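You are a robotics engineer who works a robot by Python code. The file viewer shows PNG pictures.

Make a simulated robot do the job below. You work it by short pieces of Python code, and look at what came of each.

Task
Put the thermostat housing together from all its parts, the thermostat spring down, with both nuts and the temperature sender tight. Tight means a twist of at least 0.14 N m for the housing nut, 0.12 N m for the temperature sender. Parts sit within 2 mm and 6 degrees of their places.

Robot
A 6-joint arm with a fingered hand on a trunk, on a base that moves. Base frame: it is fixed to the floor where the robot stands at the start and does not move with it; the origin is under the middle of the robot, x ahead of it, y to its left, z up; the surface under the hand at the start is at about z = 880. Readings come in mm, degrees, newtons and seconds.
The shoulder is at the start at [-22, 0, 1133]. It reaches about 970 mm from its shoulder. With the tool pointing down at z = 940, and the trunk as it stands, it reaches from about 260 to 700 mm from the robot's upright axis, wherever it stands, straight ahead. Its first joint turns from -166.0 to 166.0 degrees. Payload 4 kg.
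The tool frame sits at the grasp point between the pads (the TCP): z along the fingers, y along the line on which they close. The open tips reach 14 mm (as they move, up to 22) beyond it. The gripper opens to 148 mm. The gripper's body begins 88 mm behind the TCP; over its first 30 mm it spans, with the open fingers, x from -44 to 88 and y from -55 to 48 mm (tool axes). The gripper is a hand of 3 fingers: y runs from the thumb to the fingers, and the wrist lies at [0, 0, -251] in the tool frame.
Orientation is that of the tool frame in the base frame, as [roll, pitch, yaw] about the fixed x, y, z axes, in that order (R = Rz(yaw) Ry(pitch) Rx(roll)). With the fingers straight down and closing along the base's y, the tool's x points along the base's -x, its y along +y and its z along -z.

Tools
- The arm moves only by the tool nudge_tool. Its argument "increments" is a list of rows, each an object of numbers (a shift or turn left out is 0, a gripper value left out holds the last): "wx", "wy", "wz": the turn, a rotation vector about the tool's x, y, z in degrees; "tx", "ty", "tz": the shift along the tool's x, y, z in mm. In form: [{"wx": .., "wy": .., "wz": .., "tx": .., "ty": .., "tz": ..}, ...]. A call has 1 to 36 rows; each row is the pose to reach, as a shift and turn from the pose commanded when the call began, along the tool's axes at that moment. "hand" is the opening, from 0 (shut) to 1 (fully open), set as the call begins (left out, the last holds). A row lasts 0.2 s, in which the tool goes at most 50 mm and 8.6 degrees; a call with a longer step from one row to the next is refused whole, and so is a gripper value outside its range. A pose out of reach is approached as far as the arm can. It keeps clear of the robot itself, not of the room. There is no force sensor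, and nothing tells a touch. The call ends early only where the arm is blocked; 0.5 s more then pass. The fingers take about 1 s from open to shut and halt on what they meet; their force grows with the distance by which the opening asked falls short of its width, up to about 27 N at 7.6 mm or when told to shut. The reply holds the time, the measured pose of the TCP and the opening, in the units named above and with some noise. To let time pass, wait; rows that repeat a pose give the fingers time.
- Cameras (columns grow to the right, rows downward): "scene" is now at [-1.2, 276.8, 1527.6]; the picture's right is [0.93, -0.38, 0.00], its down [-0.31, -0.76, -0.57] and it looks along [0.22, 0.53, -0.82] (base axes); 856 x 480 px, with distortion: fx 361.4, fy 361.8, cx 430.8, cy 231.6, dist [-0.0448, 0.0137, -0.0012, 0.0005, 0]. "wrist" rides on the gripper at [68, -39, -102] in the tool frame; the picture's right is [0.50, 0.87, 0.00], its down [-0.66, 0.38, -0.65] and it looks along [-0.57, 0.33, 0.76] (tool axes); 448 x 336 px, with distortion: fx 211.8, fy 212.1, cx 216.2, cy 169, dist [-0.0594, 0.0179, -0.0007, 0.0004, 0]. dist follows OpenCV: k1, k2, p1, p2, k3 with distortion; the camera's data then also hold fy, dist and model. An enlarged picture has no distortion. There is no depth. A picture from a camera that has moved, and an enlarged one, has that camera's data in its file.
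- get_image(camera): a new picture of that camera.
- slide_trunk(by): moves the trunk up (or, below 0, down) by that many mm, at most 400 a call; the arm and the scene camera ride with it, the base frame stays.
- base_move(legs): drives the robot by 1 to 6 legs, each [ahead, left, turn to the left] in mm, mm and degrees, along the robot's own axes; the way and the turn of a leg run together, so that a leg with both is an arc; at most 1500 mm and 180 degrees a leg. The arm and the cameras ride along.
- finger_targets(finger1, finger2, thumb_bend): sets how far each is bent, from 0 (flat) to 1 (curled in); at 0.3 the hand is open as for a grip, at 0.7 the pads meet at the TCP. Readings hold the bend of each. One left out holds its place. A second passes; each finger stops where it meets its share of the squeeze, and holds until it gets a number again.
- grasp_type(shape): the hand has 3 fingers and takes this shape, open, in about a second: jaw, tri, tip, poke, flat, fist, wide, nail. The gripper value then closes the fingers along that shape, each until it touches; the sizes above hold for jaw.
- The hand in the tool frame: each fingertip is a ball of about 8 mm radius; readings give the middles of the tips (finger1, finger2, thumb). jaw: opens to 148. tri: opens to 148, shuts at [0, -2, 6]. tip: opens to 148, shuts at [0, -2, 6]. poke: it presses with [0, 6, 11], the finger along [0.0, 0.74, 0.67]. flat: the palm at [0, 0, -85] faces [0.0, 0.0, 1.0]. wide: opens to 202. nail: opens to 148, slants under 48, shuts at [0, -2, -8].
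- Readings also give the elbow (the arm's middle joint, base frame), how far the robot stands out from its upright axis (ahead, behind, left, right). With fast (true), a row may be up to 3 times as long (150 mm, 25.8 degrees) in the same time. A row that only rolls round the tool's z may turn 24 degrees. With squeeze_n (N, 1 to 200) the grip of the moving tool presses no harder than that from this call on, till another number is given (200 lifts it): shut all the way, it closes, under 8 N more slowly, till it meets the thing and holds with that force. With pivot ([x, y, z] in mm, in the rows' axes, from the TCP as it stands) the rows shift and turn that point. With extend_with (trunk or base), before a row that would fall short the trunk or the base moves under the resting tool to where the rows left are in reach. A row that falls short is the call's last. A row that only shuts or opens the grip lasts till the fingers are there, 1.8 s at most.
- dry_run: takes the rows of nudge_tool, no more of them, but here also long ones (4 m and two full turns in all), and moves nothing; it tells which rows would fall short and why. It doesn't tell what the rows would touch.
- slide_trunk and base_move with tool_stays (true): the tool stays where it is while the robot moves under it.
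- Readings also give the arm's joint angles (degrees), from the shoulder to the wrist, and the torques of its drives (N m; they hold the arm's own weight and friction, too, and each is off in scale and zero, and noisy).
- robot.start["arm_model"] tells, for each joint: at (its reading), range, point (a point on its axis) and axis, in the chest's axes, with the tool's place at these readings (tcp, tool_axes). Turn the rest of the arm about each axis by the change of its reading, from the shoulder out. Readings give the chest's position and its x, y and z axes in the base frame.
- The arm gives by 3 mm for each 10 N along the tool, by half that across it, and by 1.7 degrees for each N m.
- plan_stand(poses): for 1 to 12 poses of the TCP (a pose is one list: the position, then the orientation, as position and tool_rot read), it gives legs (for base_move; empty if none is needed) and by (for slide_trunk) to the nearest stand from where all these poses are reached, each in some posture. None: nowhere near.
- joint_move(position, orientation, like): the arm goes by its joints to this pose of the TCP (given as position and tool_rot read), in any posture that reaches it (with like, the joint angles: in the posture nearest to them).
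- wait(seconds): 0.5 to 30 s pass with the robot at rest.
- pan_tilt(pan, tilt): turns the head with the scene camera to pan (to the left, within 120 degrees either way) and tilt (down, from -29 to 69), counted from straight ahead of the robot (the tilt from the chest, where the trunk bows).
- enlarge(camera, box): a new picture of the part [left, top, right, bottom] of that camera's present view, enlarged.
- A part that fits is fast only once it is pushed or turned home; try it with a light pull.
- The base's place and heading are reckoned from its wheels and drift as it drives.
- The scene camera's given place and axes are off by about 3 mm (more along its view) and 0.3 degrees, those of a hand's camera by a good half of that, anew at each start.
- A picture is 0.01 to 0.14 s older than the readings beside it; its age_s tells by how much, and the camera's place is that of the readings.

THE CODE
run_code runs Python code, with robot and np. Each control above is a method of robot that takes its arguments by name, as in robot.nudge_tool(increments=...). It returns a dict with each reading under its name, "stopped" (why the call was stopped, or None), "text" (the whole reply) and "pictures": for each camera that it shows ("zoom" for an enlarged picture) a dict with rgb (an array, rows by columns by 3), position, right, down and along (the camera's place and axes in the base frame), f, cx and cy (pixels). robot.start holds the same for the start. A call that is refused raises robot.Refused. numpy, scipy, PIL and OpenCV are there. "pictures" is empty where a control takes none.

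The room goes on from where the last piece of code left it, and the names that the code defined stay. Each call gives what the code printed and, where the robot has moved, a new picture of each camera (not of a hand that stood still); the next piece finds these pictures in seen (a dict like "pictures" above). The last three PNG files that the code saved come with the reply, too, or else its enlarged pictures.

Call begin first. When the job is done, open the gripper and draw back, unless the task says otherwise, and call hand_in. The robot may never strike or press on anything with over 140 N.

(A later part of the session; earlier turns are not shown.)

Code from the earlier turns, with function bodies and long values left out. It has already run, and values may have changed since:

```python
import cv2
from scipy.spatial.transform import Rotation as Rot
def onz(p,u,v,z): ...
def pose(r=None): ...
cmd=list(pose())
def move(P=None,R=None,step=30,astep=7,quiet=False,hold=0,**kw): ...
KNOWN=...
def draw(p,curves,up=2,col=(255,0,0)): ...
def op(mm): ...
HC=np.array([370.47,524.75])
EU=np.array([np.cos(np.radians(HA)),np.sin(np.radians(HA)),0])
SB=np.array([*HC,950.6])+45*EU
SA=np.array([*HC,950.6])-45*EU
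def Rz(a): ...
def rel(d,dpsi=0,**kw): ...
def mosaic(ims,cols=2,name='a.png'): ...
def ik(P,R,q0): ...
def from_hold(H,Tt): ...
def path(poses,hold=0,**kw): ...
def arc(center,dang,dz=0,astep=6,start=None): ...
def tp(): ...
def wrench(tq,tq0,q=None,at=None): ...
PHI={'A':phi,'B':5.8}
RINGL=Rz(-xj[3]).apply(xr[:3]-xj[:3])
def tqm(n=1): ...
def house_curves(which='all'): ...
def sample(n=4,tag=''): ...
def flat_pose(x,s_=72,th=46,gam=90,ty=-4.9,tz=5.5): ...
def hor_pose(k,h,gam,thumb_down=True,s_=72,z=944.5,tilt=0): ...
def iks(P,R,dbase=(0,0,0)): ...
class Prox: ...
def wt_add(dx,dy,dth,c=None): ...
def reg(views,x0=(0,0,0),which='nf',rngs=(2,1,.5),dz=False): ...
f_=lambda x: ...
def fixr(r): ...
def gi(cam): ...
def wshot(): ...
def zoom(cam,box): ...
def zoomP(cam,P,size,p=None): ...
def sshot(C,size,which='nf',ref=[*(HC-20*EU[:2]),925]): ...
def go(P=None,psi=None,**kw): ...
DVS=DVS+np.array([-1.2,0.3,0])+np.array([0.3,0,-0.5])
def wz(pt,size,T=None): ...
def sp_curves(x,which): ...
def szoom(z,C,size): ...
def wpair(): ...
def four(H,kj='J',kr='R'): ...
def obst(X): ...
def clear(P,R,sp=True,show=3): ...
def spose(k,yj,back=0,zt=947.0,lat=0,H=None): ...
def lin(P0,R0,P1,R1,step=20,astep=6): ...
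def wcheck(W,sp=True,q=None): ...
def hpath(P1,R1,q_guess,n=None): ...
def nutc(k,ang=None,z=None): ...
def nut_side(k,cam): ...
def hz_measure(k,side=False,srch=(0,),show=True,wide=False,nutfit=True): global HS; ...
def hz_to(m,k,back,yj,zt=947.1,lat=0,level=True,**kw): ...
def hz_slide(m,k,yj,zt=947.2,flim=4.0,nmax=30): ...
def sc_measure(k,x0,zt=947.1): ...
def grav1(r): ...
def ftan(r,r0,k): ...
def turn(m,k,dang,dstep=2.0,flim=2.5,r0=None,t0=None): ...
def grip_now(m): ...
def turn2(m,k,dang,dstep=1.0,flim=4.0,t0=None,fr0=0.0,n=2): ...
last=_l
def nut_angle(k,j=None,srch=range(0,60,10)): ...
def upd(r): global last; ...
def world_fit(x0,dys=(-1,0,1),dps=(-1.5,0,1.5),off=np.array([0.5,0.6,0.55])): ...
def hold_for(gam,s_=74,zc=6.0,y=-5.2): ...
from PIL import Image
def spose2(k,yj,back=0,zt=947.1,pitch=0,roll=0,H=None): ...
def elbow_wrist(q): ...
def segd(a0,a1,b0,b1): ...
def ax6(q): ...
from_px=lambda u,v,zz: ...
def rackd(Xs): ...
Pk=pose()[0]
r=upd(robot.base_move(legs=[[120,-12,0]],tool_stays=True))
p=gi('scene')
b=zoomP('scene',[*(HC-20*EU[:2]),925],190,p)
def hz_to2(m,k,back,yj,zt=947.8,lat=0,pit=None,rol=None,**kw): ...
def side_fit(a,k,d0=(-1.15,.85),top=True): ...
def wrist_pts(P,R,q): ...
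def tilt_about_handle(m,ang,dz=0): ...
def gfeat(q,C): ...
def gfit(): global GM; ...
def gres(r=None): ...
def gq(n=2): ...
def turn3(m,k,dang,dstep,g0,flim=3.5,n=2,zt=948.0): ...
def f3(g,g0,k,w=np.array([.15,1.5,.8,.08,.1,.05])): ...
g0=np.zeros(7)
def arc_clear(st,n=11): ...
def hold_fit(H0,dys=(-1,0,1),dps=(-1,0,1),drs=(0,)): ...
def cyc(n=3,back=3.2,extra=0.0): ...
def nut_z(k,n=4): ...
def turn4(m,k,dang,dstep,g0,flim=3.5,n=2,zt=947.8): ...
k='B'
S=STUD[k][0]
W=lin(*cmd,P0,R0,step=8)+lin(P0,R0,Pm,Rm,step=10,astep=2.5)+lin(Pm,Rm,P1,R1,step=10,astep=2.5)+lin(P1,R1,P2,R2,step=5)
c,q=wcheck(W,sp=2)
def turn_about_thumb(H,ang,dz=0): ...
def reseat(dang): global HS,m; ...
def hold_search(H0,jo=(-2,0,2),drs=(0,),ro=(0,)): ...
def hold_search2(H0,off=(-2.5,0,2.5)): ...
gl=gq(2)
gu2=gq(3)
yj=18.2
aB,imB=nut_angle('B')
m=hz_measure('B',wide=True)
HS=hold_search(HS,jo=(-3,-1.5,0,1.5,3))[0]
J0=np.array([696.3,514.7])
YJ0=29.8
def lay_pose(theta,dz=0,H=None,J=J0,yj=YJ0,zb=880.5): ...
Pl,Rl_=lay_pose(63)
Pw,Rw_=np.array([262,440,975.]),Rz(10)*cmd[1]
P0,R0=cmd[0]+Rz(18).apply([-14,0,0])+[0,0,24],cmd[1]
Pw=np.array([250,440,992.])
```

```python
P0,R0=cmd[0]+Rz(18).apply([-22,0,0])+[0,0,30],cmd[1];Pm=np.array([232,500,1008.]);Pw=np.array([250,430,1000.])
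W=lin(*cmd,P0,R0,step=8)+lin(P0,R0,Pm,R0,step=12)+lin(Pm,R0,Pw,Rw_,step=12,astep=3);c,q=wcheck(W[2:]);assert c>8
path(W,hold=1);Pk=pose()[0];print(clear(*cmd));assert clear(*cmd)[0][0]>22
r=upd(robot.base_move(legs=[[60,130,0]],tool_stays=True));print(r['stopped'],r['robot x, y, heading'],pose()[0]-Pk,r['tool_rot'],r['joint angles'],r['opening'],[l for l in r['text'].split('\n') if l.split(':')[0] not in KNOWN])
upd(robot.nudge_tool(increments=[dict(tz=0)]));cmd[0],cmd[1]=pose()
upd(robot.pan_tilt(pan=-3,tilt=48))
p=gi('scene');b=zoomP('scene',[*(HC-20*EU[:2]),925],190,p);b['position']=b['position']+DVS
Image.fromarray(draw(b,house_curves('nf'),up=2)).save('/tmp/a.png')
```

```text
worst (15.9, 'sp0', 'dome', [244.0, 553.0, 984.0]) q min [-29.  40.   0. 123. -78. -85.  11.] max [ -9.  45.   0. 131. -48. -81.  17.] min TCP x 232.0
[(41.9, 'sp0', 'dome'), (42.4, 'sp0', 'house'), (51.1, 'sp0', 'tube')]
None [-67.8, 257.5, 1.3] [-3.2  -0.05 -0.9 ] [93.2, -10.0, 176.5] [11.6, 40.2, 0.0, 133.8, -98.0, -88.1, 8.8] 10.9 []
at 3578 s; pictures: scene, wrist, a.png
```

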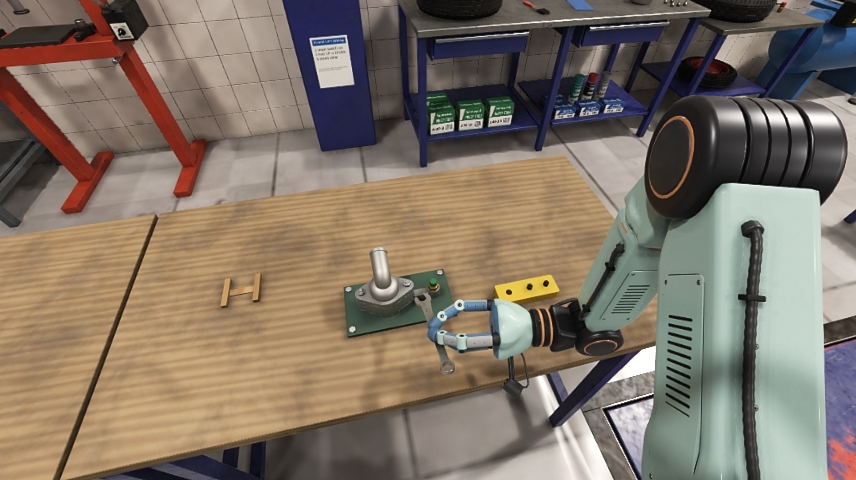

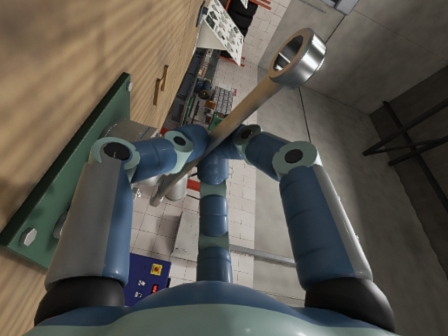

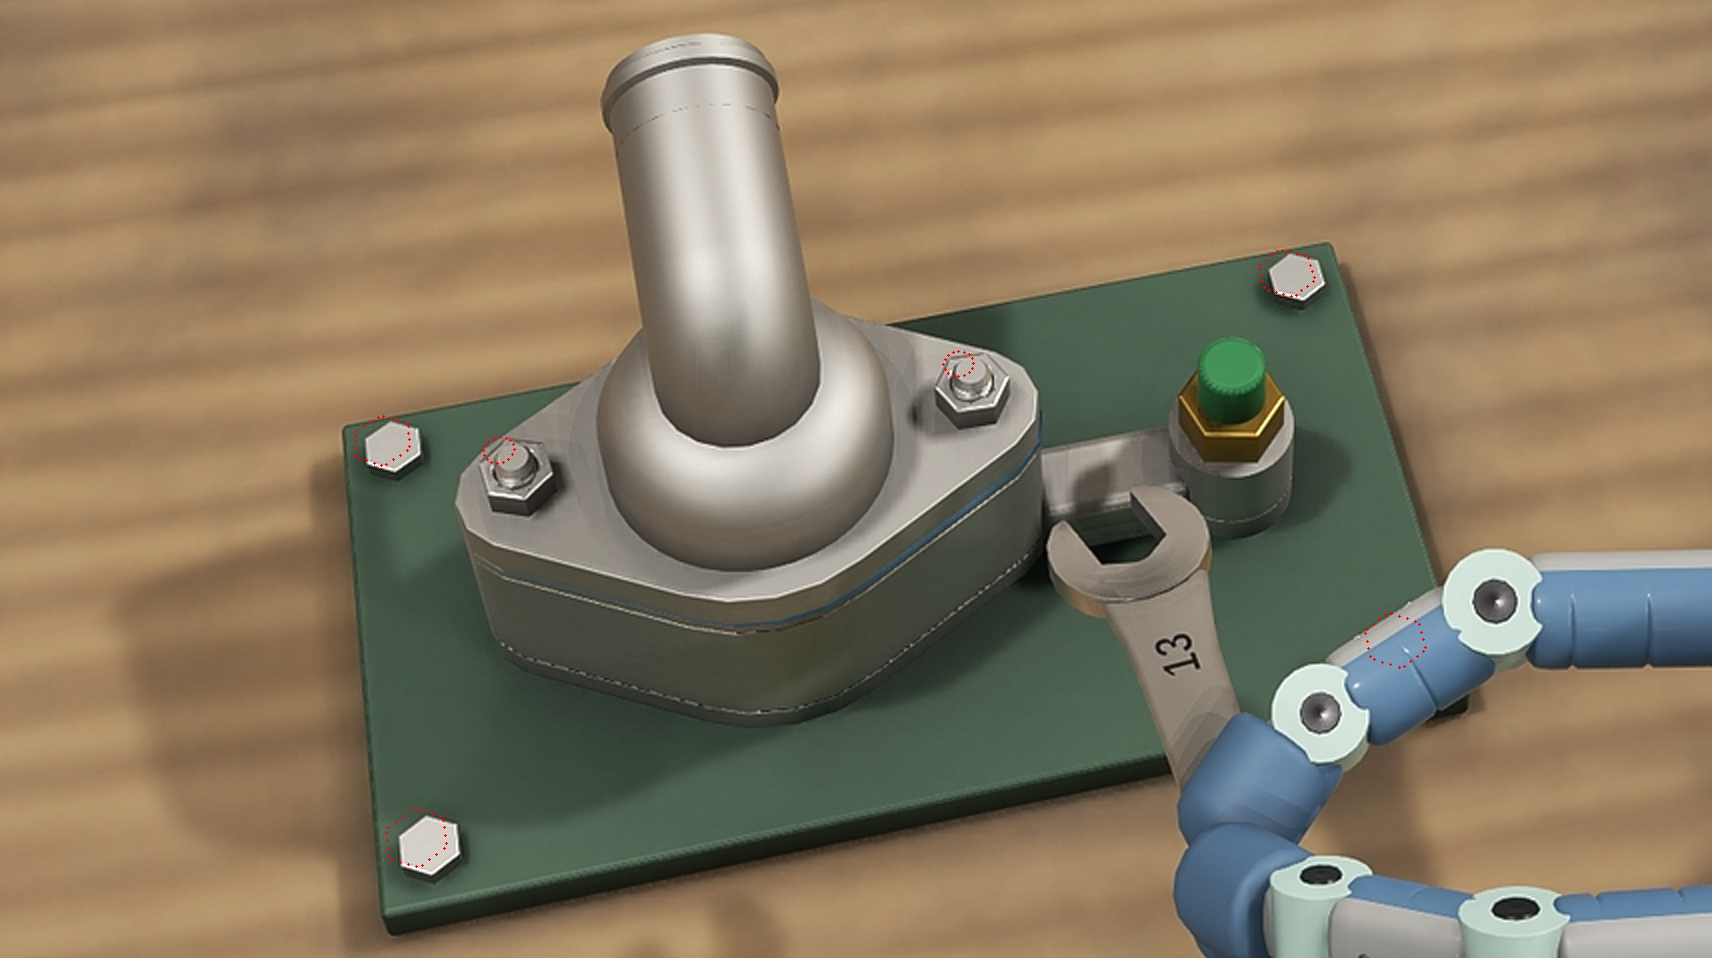

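```python
ob=[onz(b,512/2,455/2,950.6),onz(b,971/2,370/2,950.6)];d0=np.mean([ob[0][:2]-SB[:2],ob[1][:2]-SA[:2]],0)
x_=reg([b],(d0[0],d0[1],0),rngs=(2,1,.5));wt_add(*x_[:3]);last=fixr(robot.get_image(camera='scene')) if False else last
print(last['fingertips'],last['opening'])
def hold_pitch(H0,dps=np.arange(-8,8.1,1.5),dys=(-2,0,2),drs=(0,)): return hold_fit(H0,dys=dys,dps=dps,drs=drs)
upd(robot.nudge_tool(increments=[dict(tz=0)]));cmd[0],cmd[1]=pose()
H,ims=hold_pitch(HS);mosaic(ims)
```

```text
fit [-1.48 -2.48  0.17  0.  ] n 105 med mm 0.074
WT [ 0.    0.   -1.08] [-4.01 -9.06  0.  ]
[[6.9, 1.1, 4.1], [-4.5, -0.1, 3.1], [0.3, -13.5, 3.9]] 10.9
(34, 62) rpy [ 3.3 13.9 28.9] s 82.0 [ 0.  -7.5  4.5] gamma 73.5 jaw [-78.5 -11.5  27.8] up [-0.06  1.    0.03] 10.9
at 3578 s; pictures: scene, wrist, a.png
```

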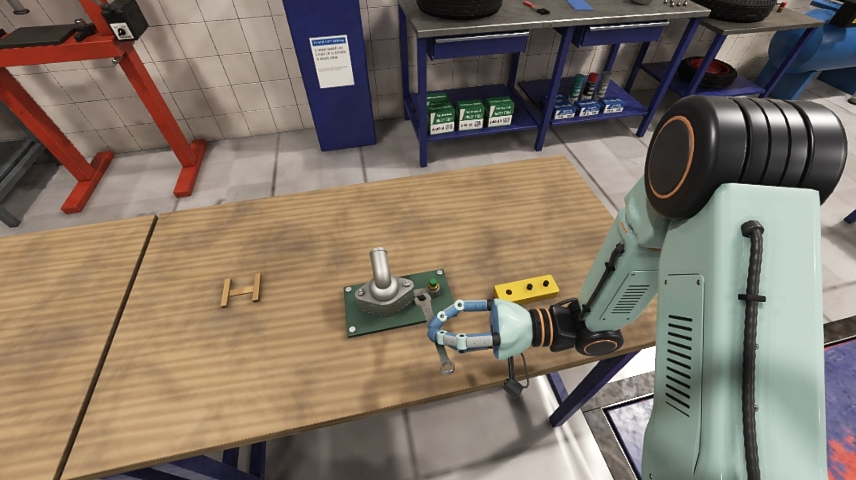

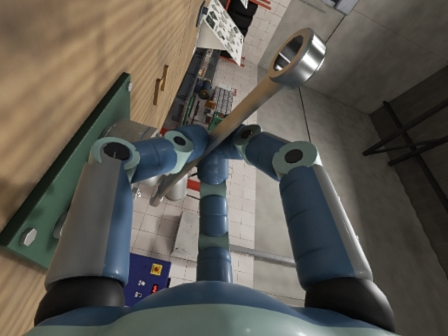

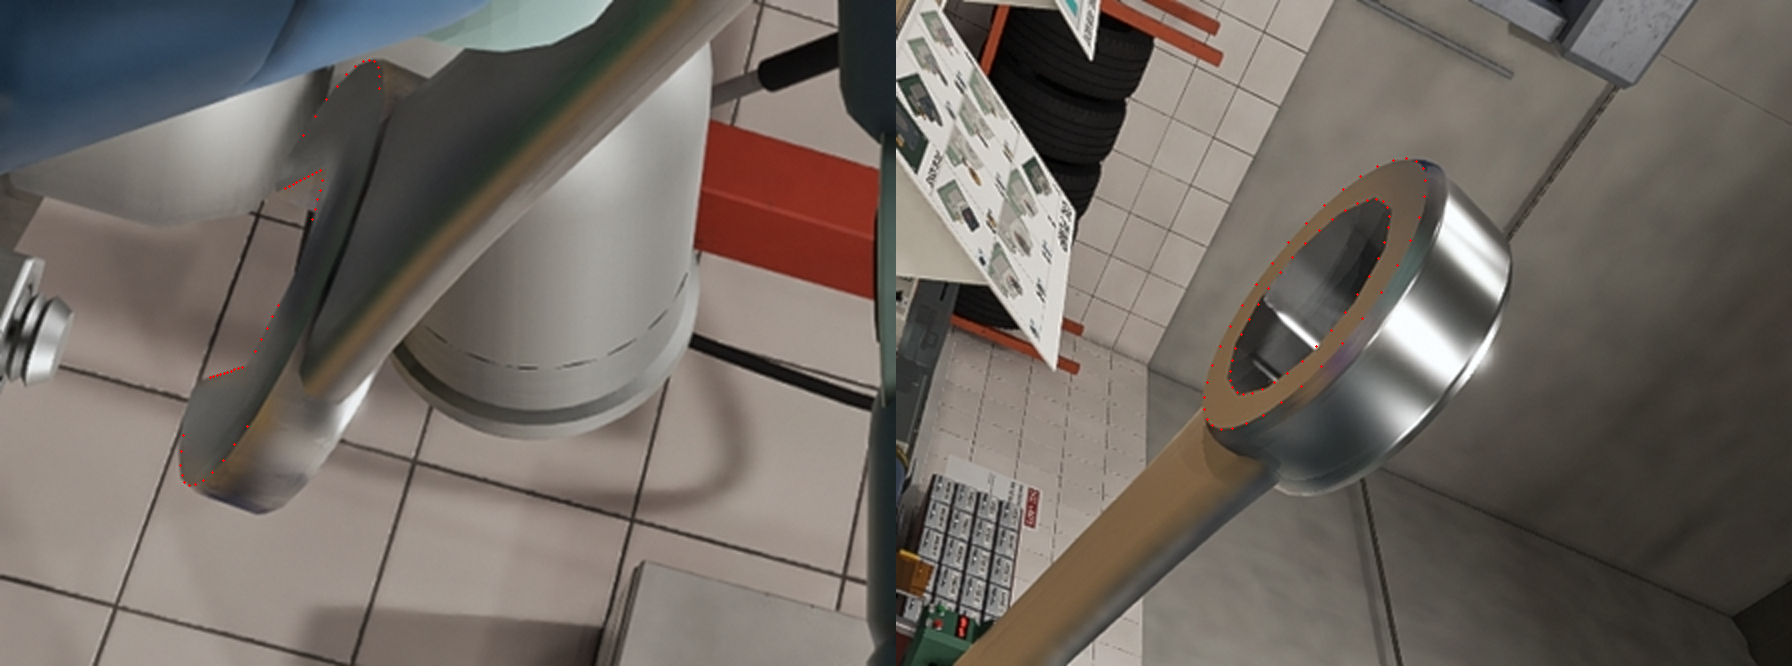

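```python
HS=H
def carry_pose(G,theta,yj=YJ0,pit=0):
    Rs=Rz(yj-15.4)*Rot.from_euler('y',pit,degrees=True)*Rot.from_euler('x',-theta,degrees=True)*Rz(15.4);return np.array(G,float),Rs*HS[1].inv()
K1=carry_pose([285,385,985],15,pit=4);K2=carry_pose([450,385,965],35);K3=carry_pose([560,440,935],55)
W1=lin(*cmd,*K1,step=18,astep=4)+lin(*K1,*K2,step=22,astep=4);W2=lin(*K2,*K3,step=22,astep=4)
c,q=wcheck(W1);c2,q=wcheck(W2,q=q);assert min(c,c2)>14
path(W1,hold=1);print(last['fingertips'],last['opening'])
H,ims=hold_fit(HS,dys=(-4,-2,0,2,4),dps=(-4,-2,0,2,4));HS=H;mosaic(ims)
```

```text
worst (18.7, 'sp0', 'sender', [306.0, 385.0, 982.0]) q min [   8.   36.    0.   98. -111.  -86.    6.] max [ 16.  40.   0. 132. -99. -67.  23.] min TCP x 257.0
worst (31.0, 'sp0', 'bench', [560.0, 440.0, 935.0]) q min [  -3.   41.    0.   75. -129.  -63.   26.] max [   6.   48.    0.   95. -112.  -52.   47.] min TCP x 468.0
[[6.9, 1.1, 4.1], [-4.5, -0.1, 3.1], [0.3, -13.5, 3.9]] 10.9
(38, 57) rpy [-33.9   9.8  28. ] s 81.9 [ 0.  -7.5  4.6] gamma 72.2 jaw [-77.9 -11.8  29.6] up [-0.07  1.    0.03] 10.9
at 3581 s; pictures: scene, wrist, a.png
```

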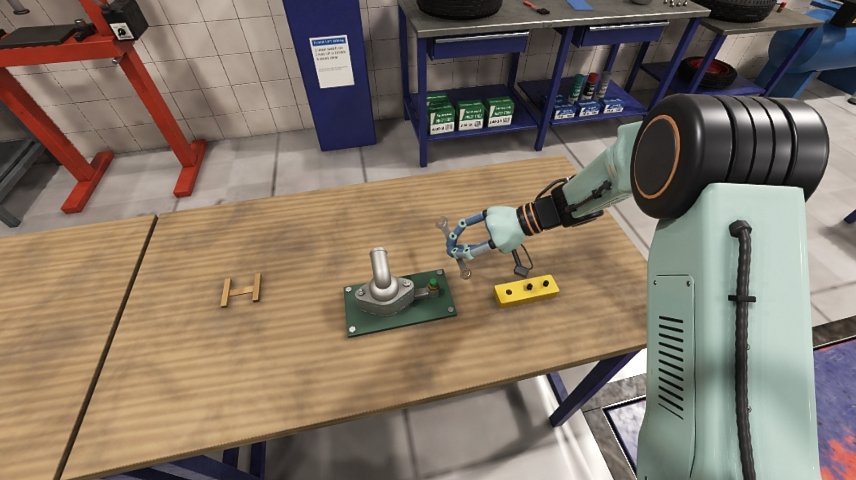

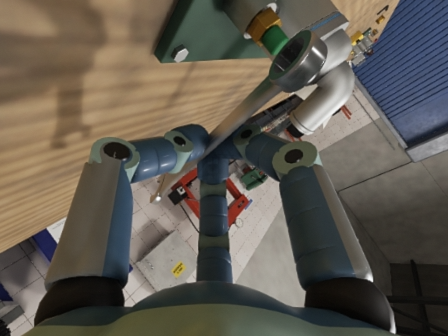

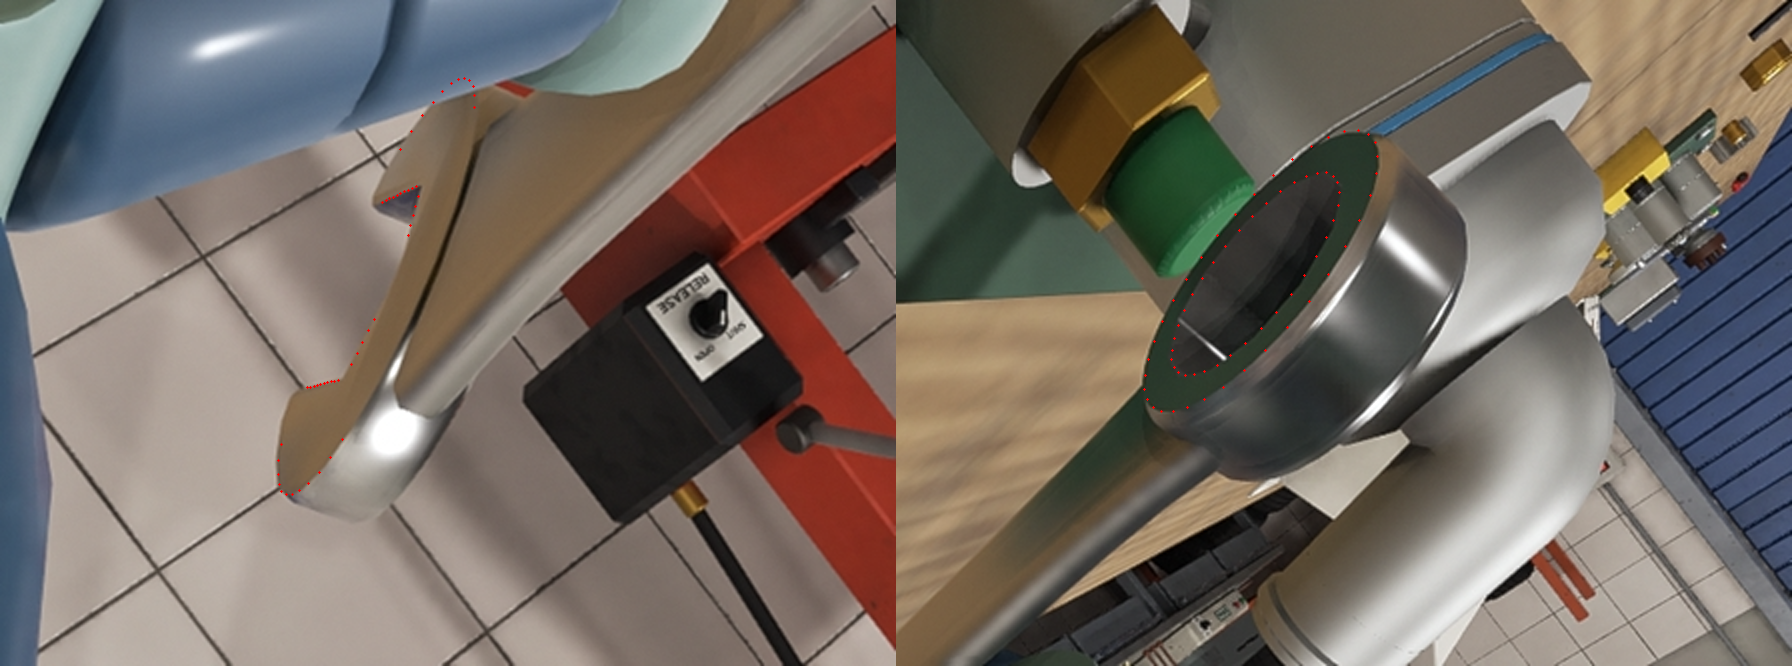

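```python
K3=carry_pose([560,440,935],55);K4=lay_pose(65,14)
W=lin(*cmd,*K3,step=22,astep=4)+lin(*K3,*K4,step=15,astep=3);c,q=wcheck(W[:-1],sp=2);assert c>10
path(W,hold=2);print(last['fingertips'],last['opening'],last['joint angles'],pose()[0]-cmd[0])
H,ims=hold_fit(HS,dys=(-6,-4,-2,0,2,4,6),dps=(-2,0,2));HS=H
xw=from_hold(HS,pose());print(xw[:3].round(1),(xw[:3]+Rot.from_rotvec(xw[3:],degrees=True).apply(RINGL)).round(1))
j=sshot([620,495,890],200);mosaic(ims+[draw(j,sp_curves(xw,'j')+sp_curves(xw,'r'),up=1)])
```

```text
worst (15.7, 'sp150', 'bench', [603.0, 495.0, 918.0]) q min [ -10.   41.    0.   63. -140.  -63.   26.] max [   6.   54.    0.   95. -112.  -45.   60.] min TCP x 468.0
[[6.9, 1.1, 4.1], [-4.5, -0.1, 3.1], [0.3, -13.5, 3.9]] 10.9 [-11.2, 54.9, 0.0, 60.1, -142.4, -44.8, 62.1] [-0.61  0.1   0.87]
(39, 54) rpy [-64.   13.3  21.9] s 81.8 [ 0.  -7.5  4.6] gamma 70.9 jaw [-77.2 -11.5  31.4] up [-0.06  1.    0.03] 10.9
[693.  525.  909.8] [546.9 489.  909.4]
at 3585 s; pictures: scene, wrist, a.png
```

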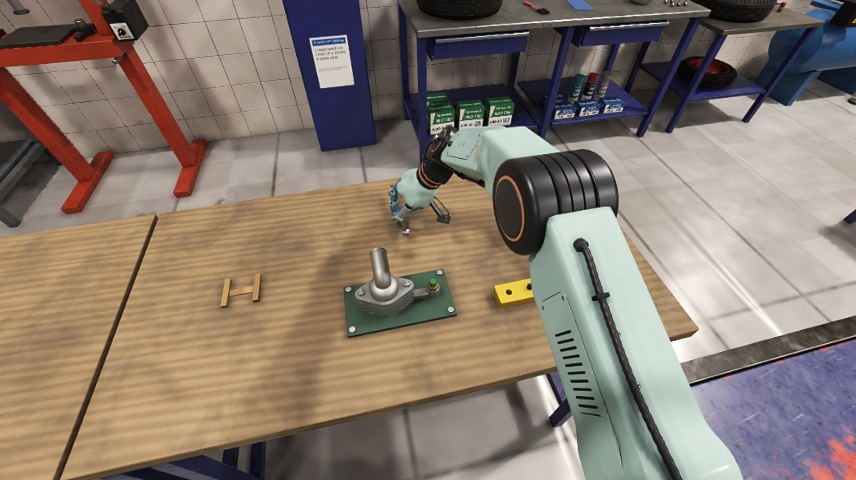

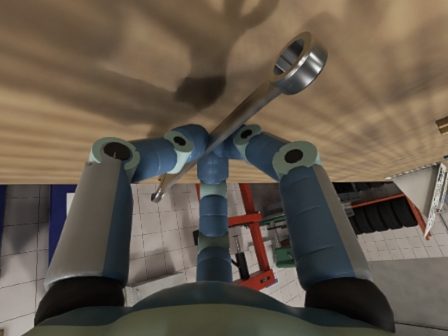

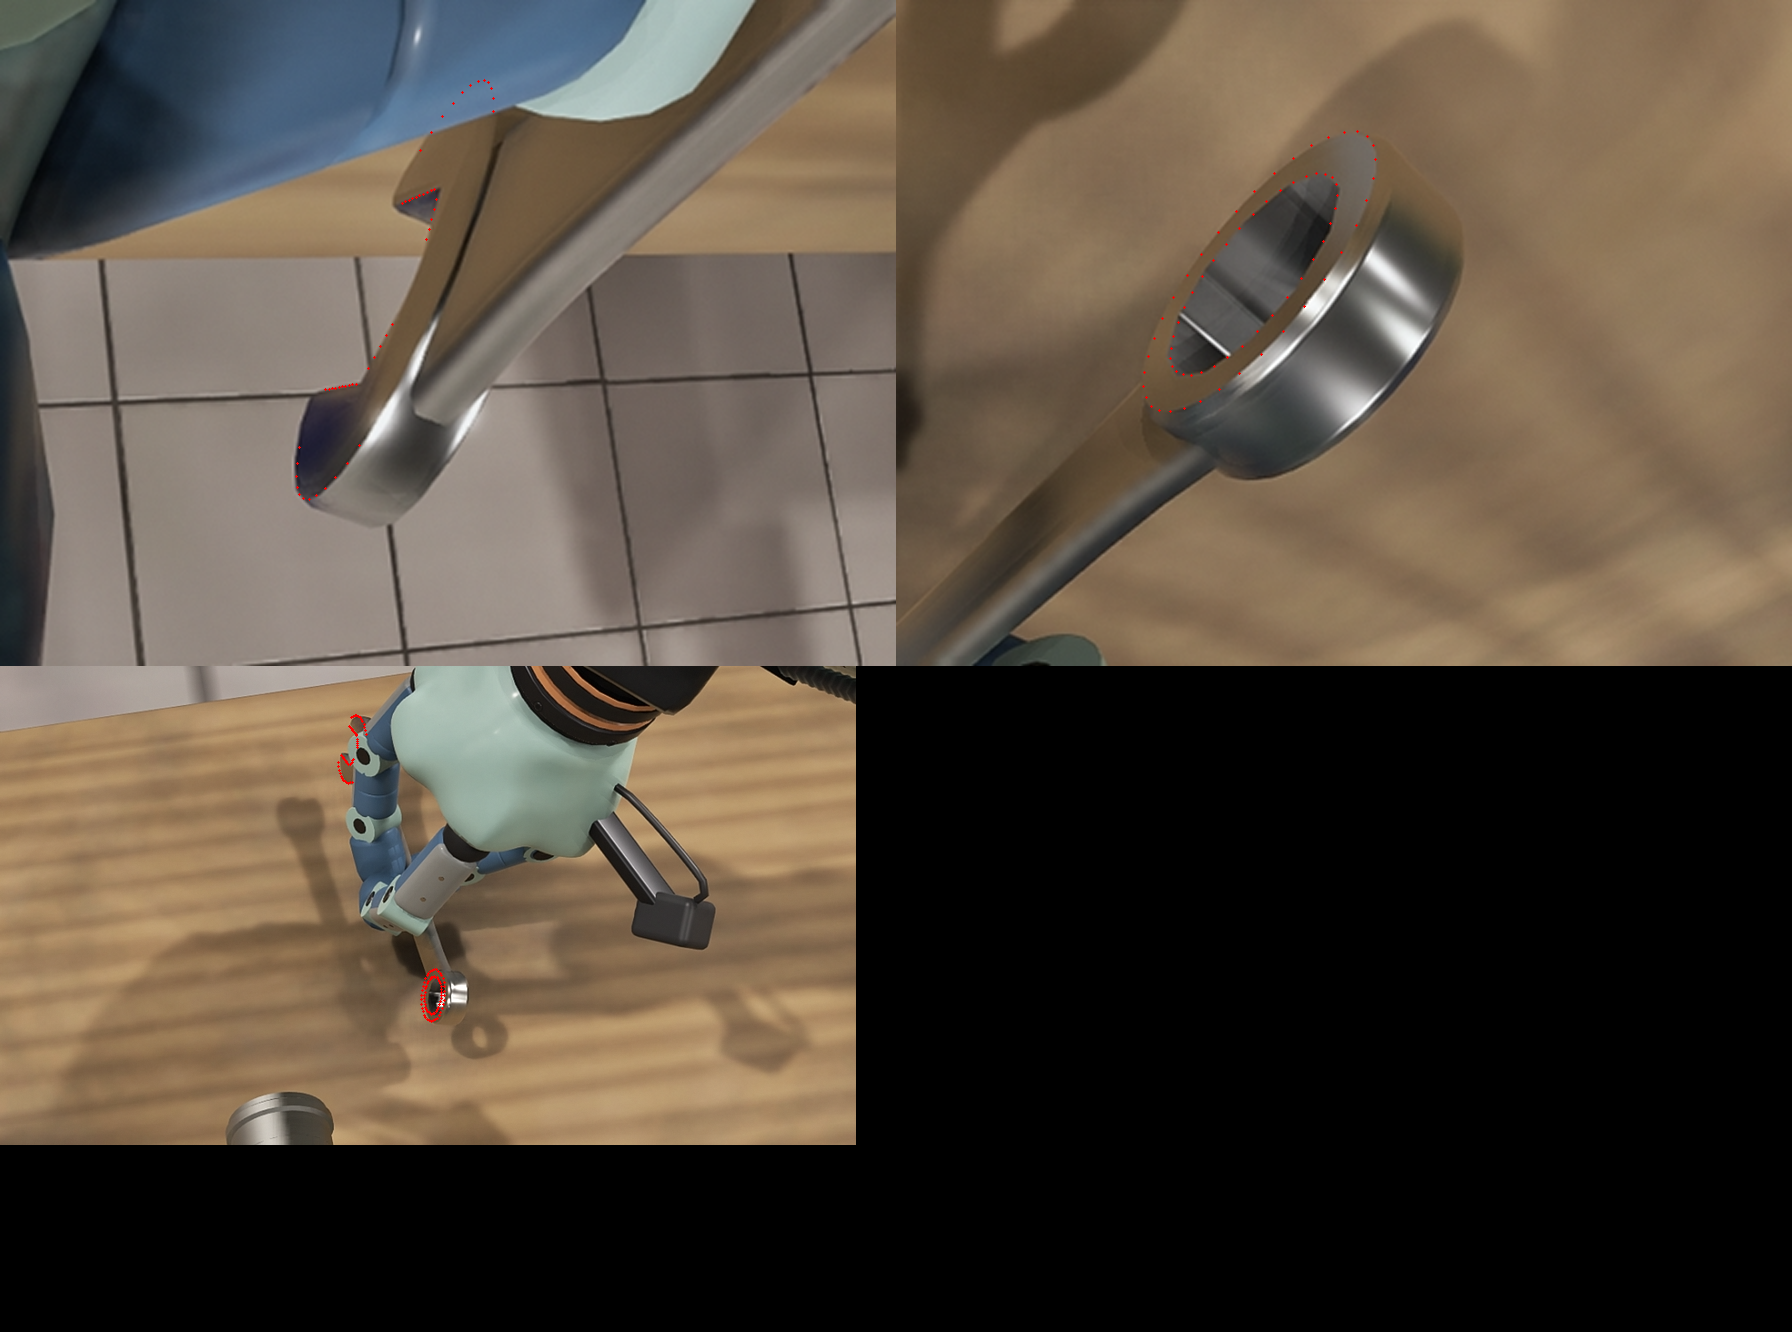

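```python
move(*lay_pose(65,5),step=3,astep=1,hold=2,quiet=True);t0=tqm(3)
for dz in (3,2,1,0,-1,-2,-3):
    move(*lay_pose(65,dz),step=1,hold=2,quiet=True);F=wrench(tqm(2),t0);print(dz,F.round(1),last['position'],last['opening'])
    if F[2]<-1.3: break
H,ims=hold_fit(HS,dys=(-3,-1.5,0,1.5,3),dps=(-2,0,2));HS=H
xw=from_hold(HS,pose());print(xw[:3].round(1),(xw[:3]+Rot.from_rotvec(xw[3:],degrees=True).apply(RINGL)).round(1),clear(*pose(),False))
j=sshot([620,495,890],200);mosaic(ims+[j['rgb']])
```

```text
3 [-0.1  0.   0.1] [611.14, 504.59, 905.0] 10.9
2 [-0.1 -0.   0.1] [611.86, 505.57, 903.5] 10.9
1 [-0.2 -0.   0.1] [611.65, 505.28, 901.7] 10.9
0 [-0.1  0.   0.2] [611.85, 504.97, 901.3] 10.9
-1 [-0.  0.  0.] [611.85, 504.97, 901.3] 10.9
-2 [-0.1 -0.   0.2] [611.66, 505.48, 900.8] 10.9
-3 [-0.2 -0.  -0.9] [611.56, 505.48, 898.9] 10.9
(38, 59) rpy [-64.   12.3  21. ] s 81.9 [ 0.  -7.5  4.3] gamma 71.0 jaw [-77.3 -11.3  31. ] up [-0.06  1.    0.02] 10.9
[693.7 522.9 895.1] [547.1 489.1 892.4] [(0.0, 'thumb', 'bench'), (3.5, 'f1', 'bench'), (7.7, 'f2', 'bench')]
at 3594 s; pictures: scene, wrist, a.png
```

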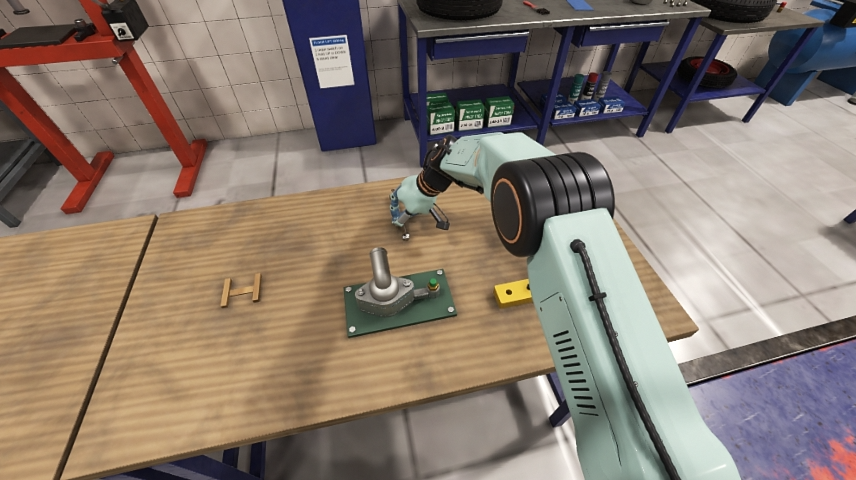

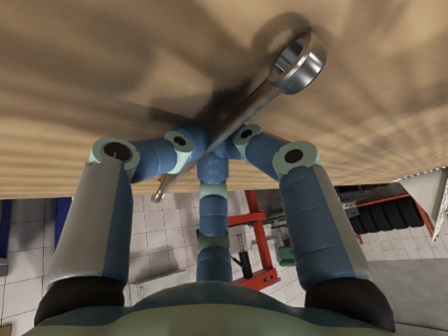

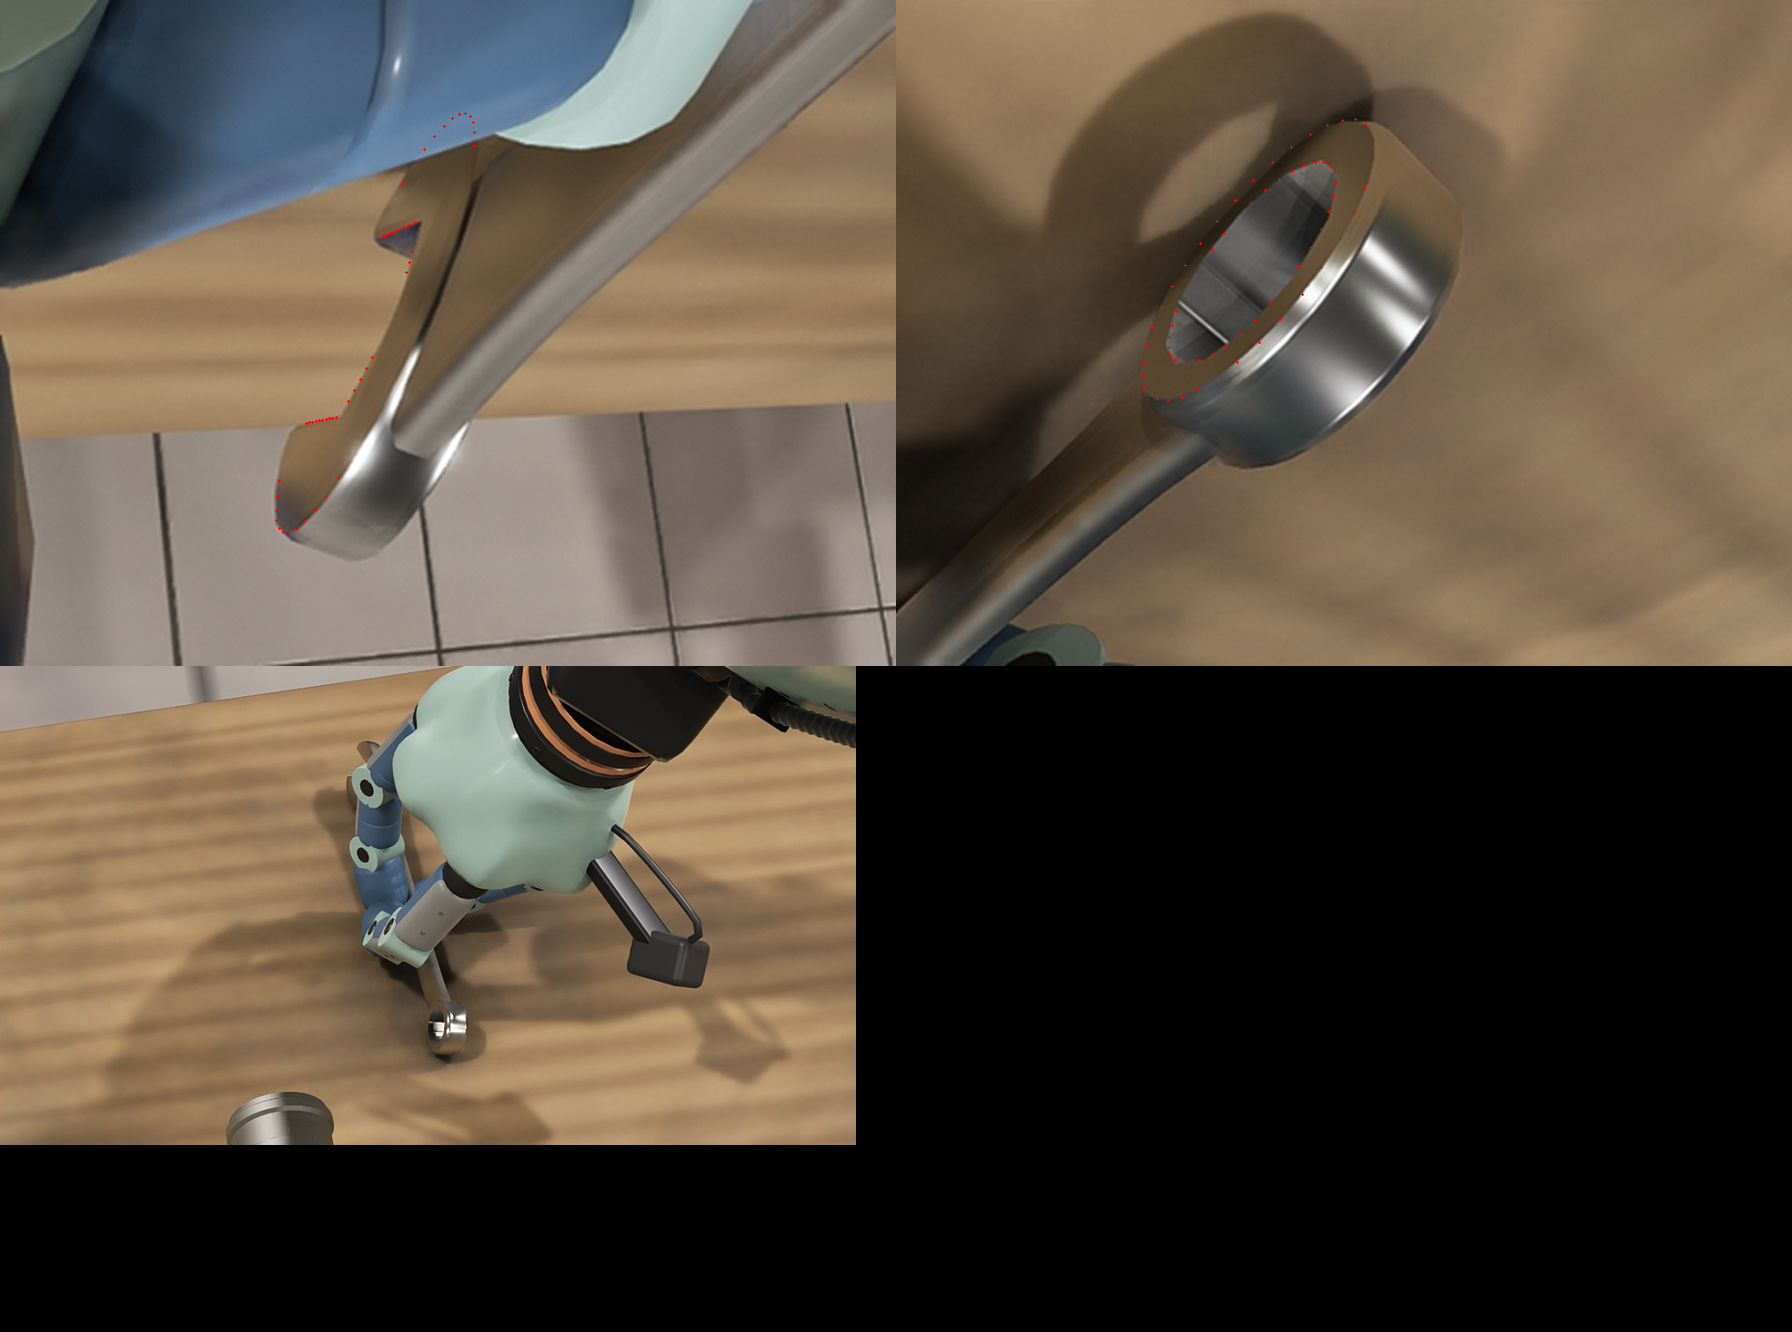

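```python
nn=Rz(14.4).apply([0,1,0]);ims=[]
rel([0,0,3.0],hold=4,quiet=True,hand=op(19));print(last['fingertips'],last['opening'],wrench(tqm(1),t0).round(1));ims.append(gi('wrist')['rgb'])
rel(-3*nn+[0,0,1.6],hold=3,quiet=True,step=1,hand=op(26));print(last['fingertips'],last['opening'],wrench(tqm(1),t0).round(1));ims.append(gi('wrist')['rgb'])
ims.append(sshot([620,495,890],200)['rgb']);mosaic([cv2.resize(i,None,fx=2,fy=2) for i in ims[:2]]+[ims[2]])
```

```text
[[10.3, 2.9, 4.0], [-7.1, 1.4, 4.4], [0.2, -16.8, 4.0]] 17.6 [ 0.2  0.3 -0.9]
[[17.1, 10.7, 6.5], [-17.6, 10.9, 6.0], [0.3, -25.4, 6.3]] 29.6 [ 0.3 -1.9 -5.3]
at 3597 s; pictures: scene, wrist, a.png
```

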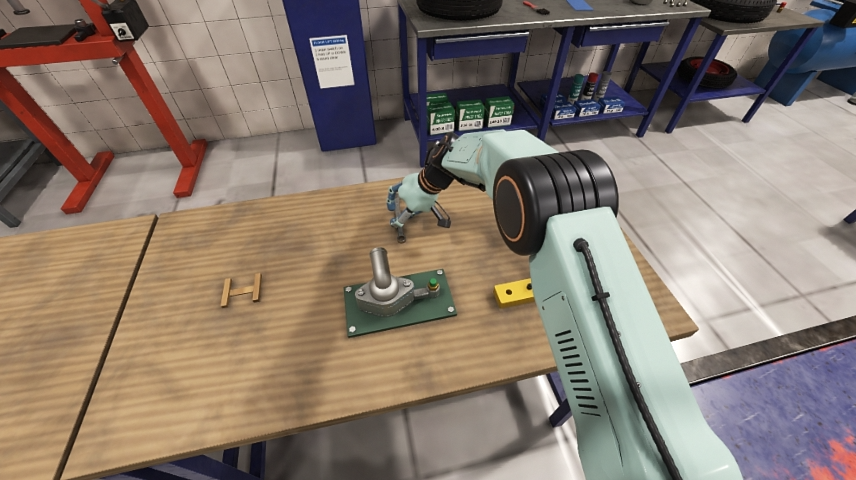

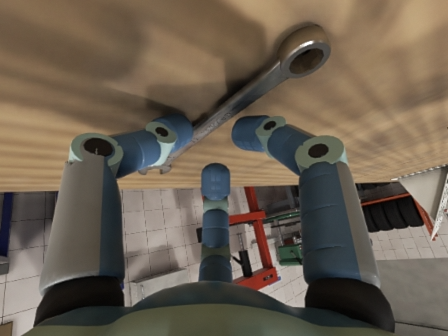

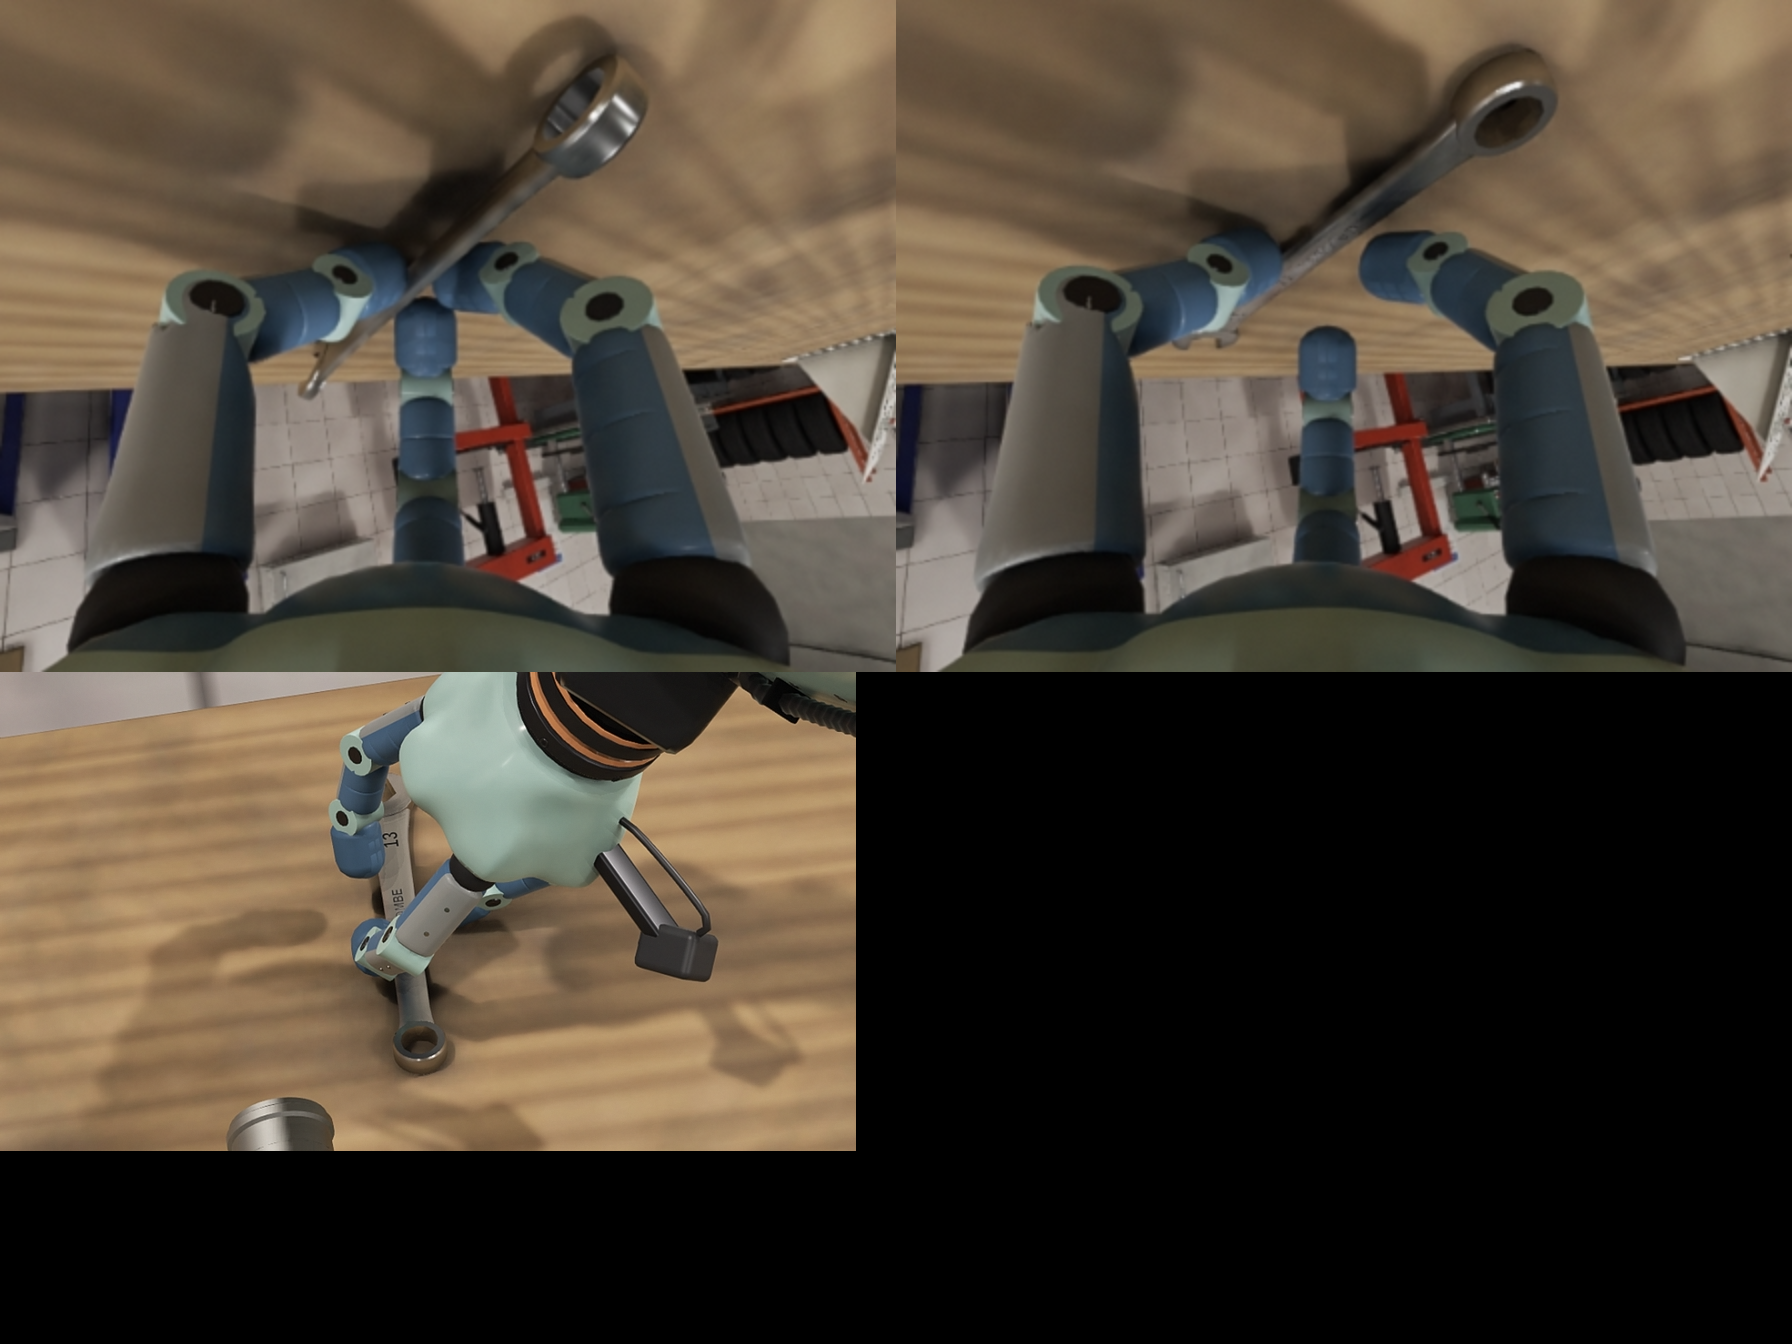

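```python
rel([0,0,8],hold=1,quiet=True,step=4);rel([0,-25,110],hold=2,quiet=True,step=20)
j=sshot([625,500,885],190);x0=np.r_[J0,885.7,0,0,YJ0]
Image.fromarray(draw(j,sp_curves(x0,'j')+sp_curves(x0,'r'),up=2)).save('/tmp/a.png')
```

```text
at 3600 s; pictures: scene, wrist, a.png
```

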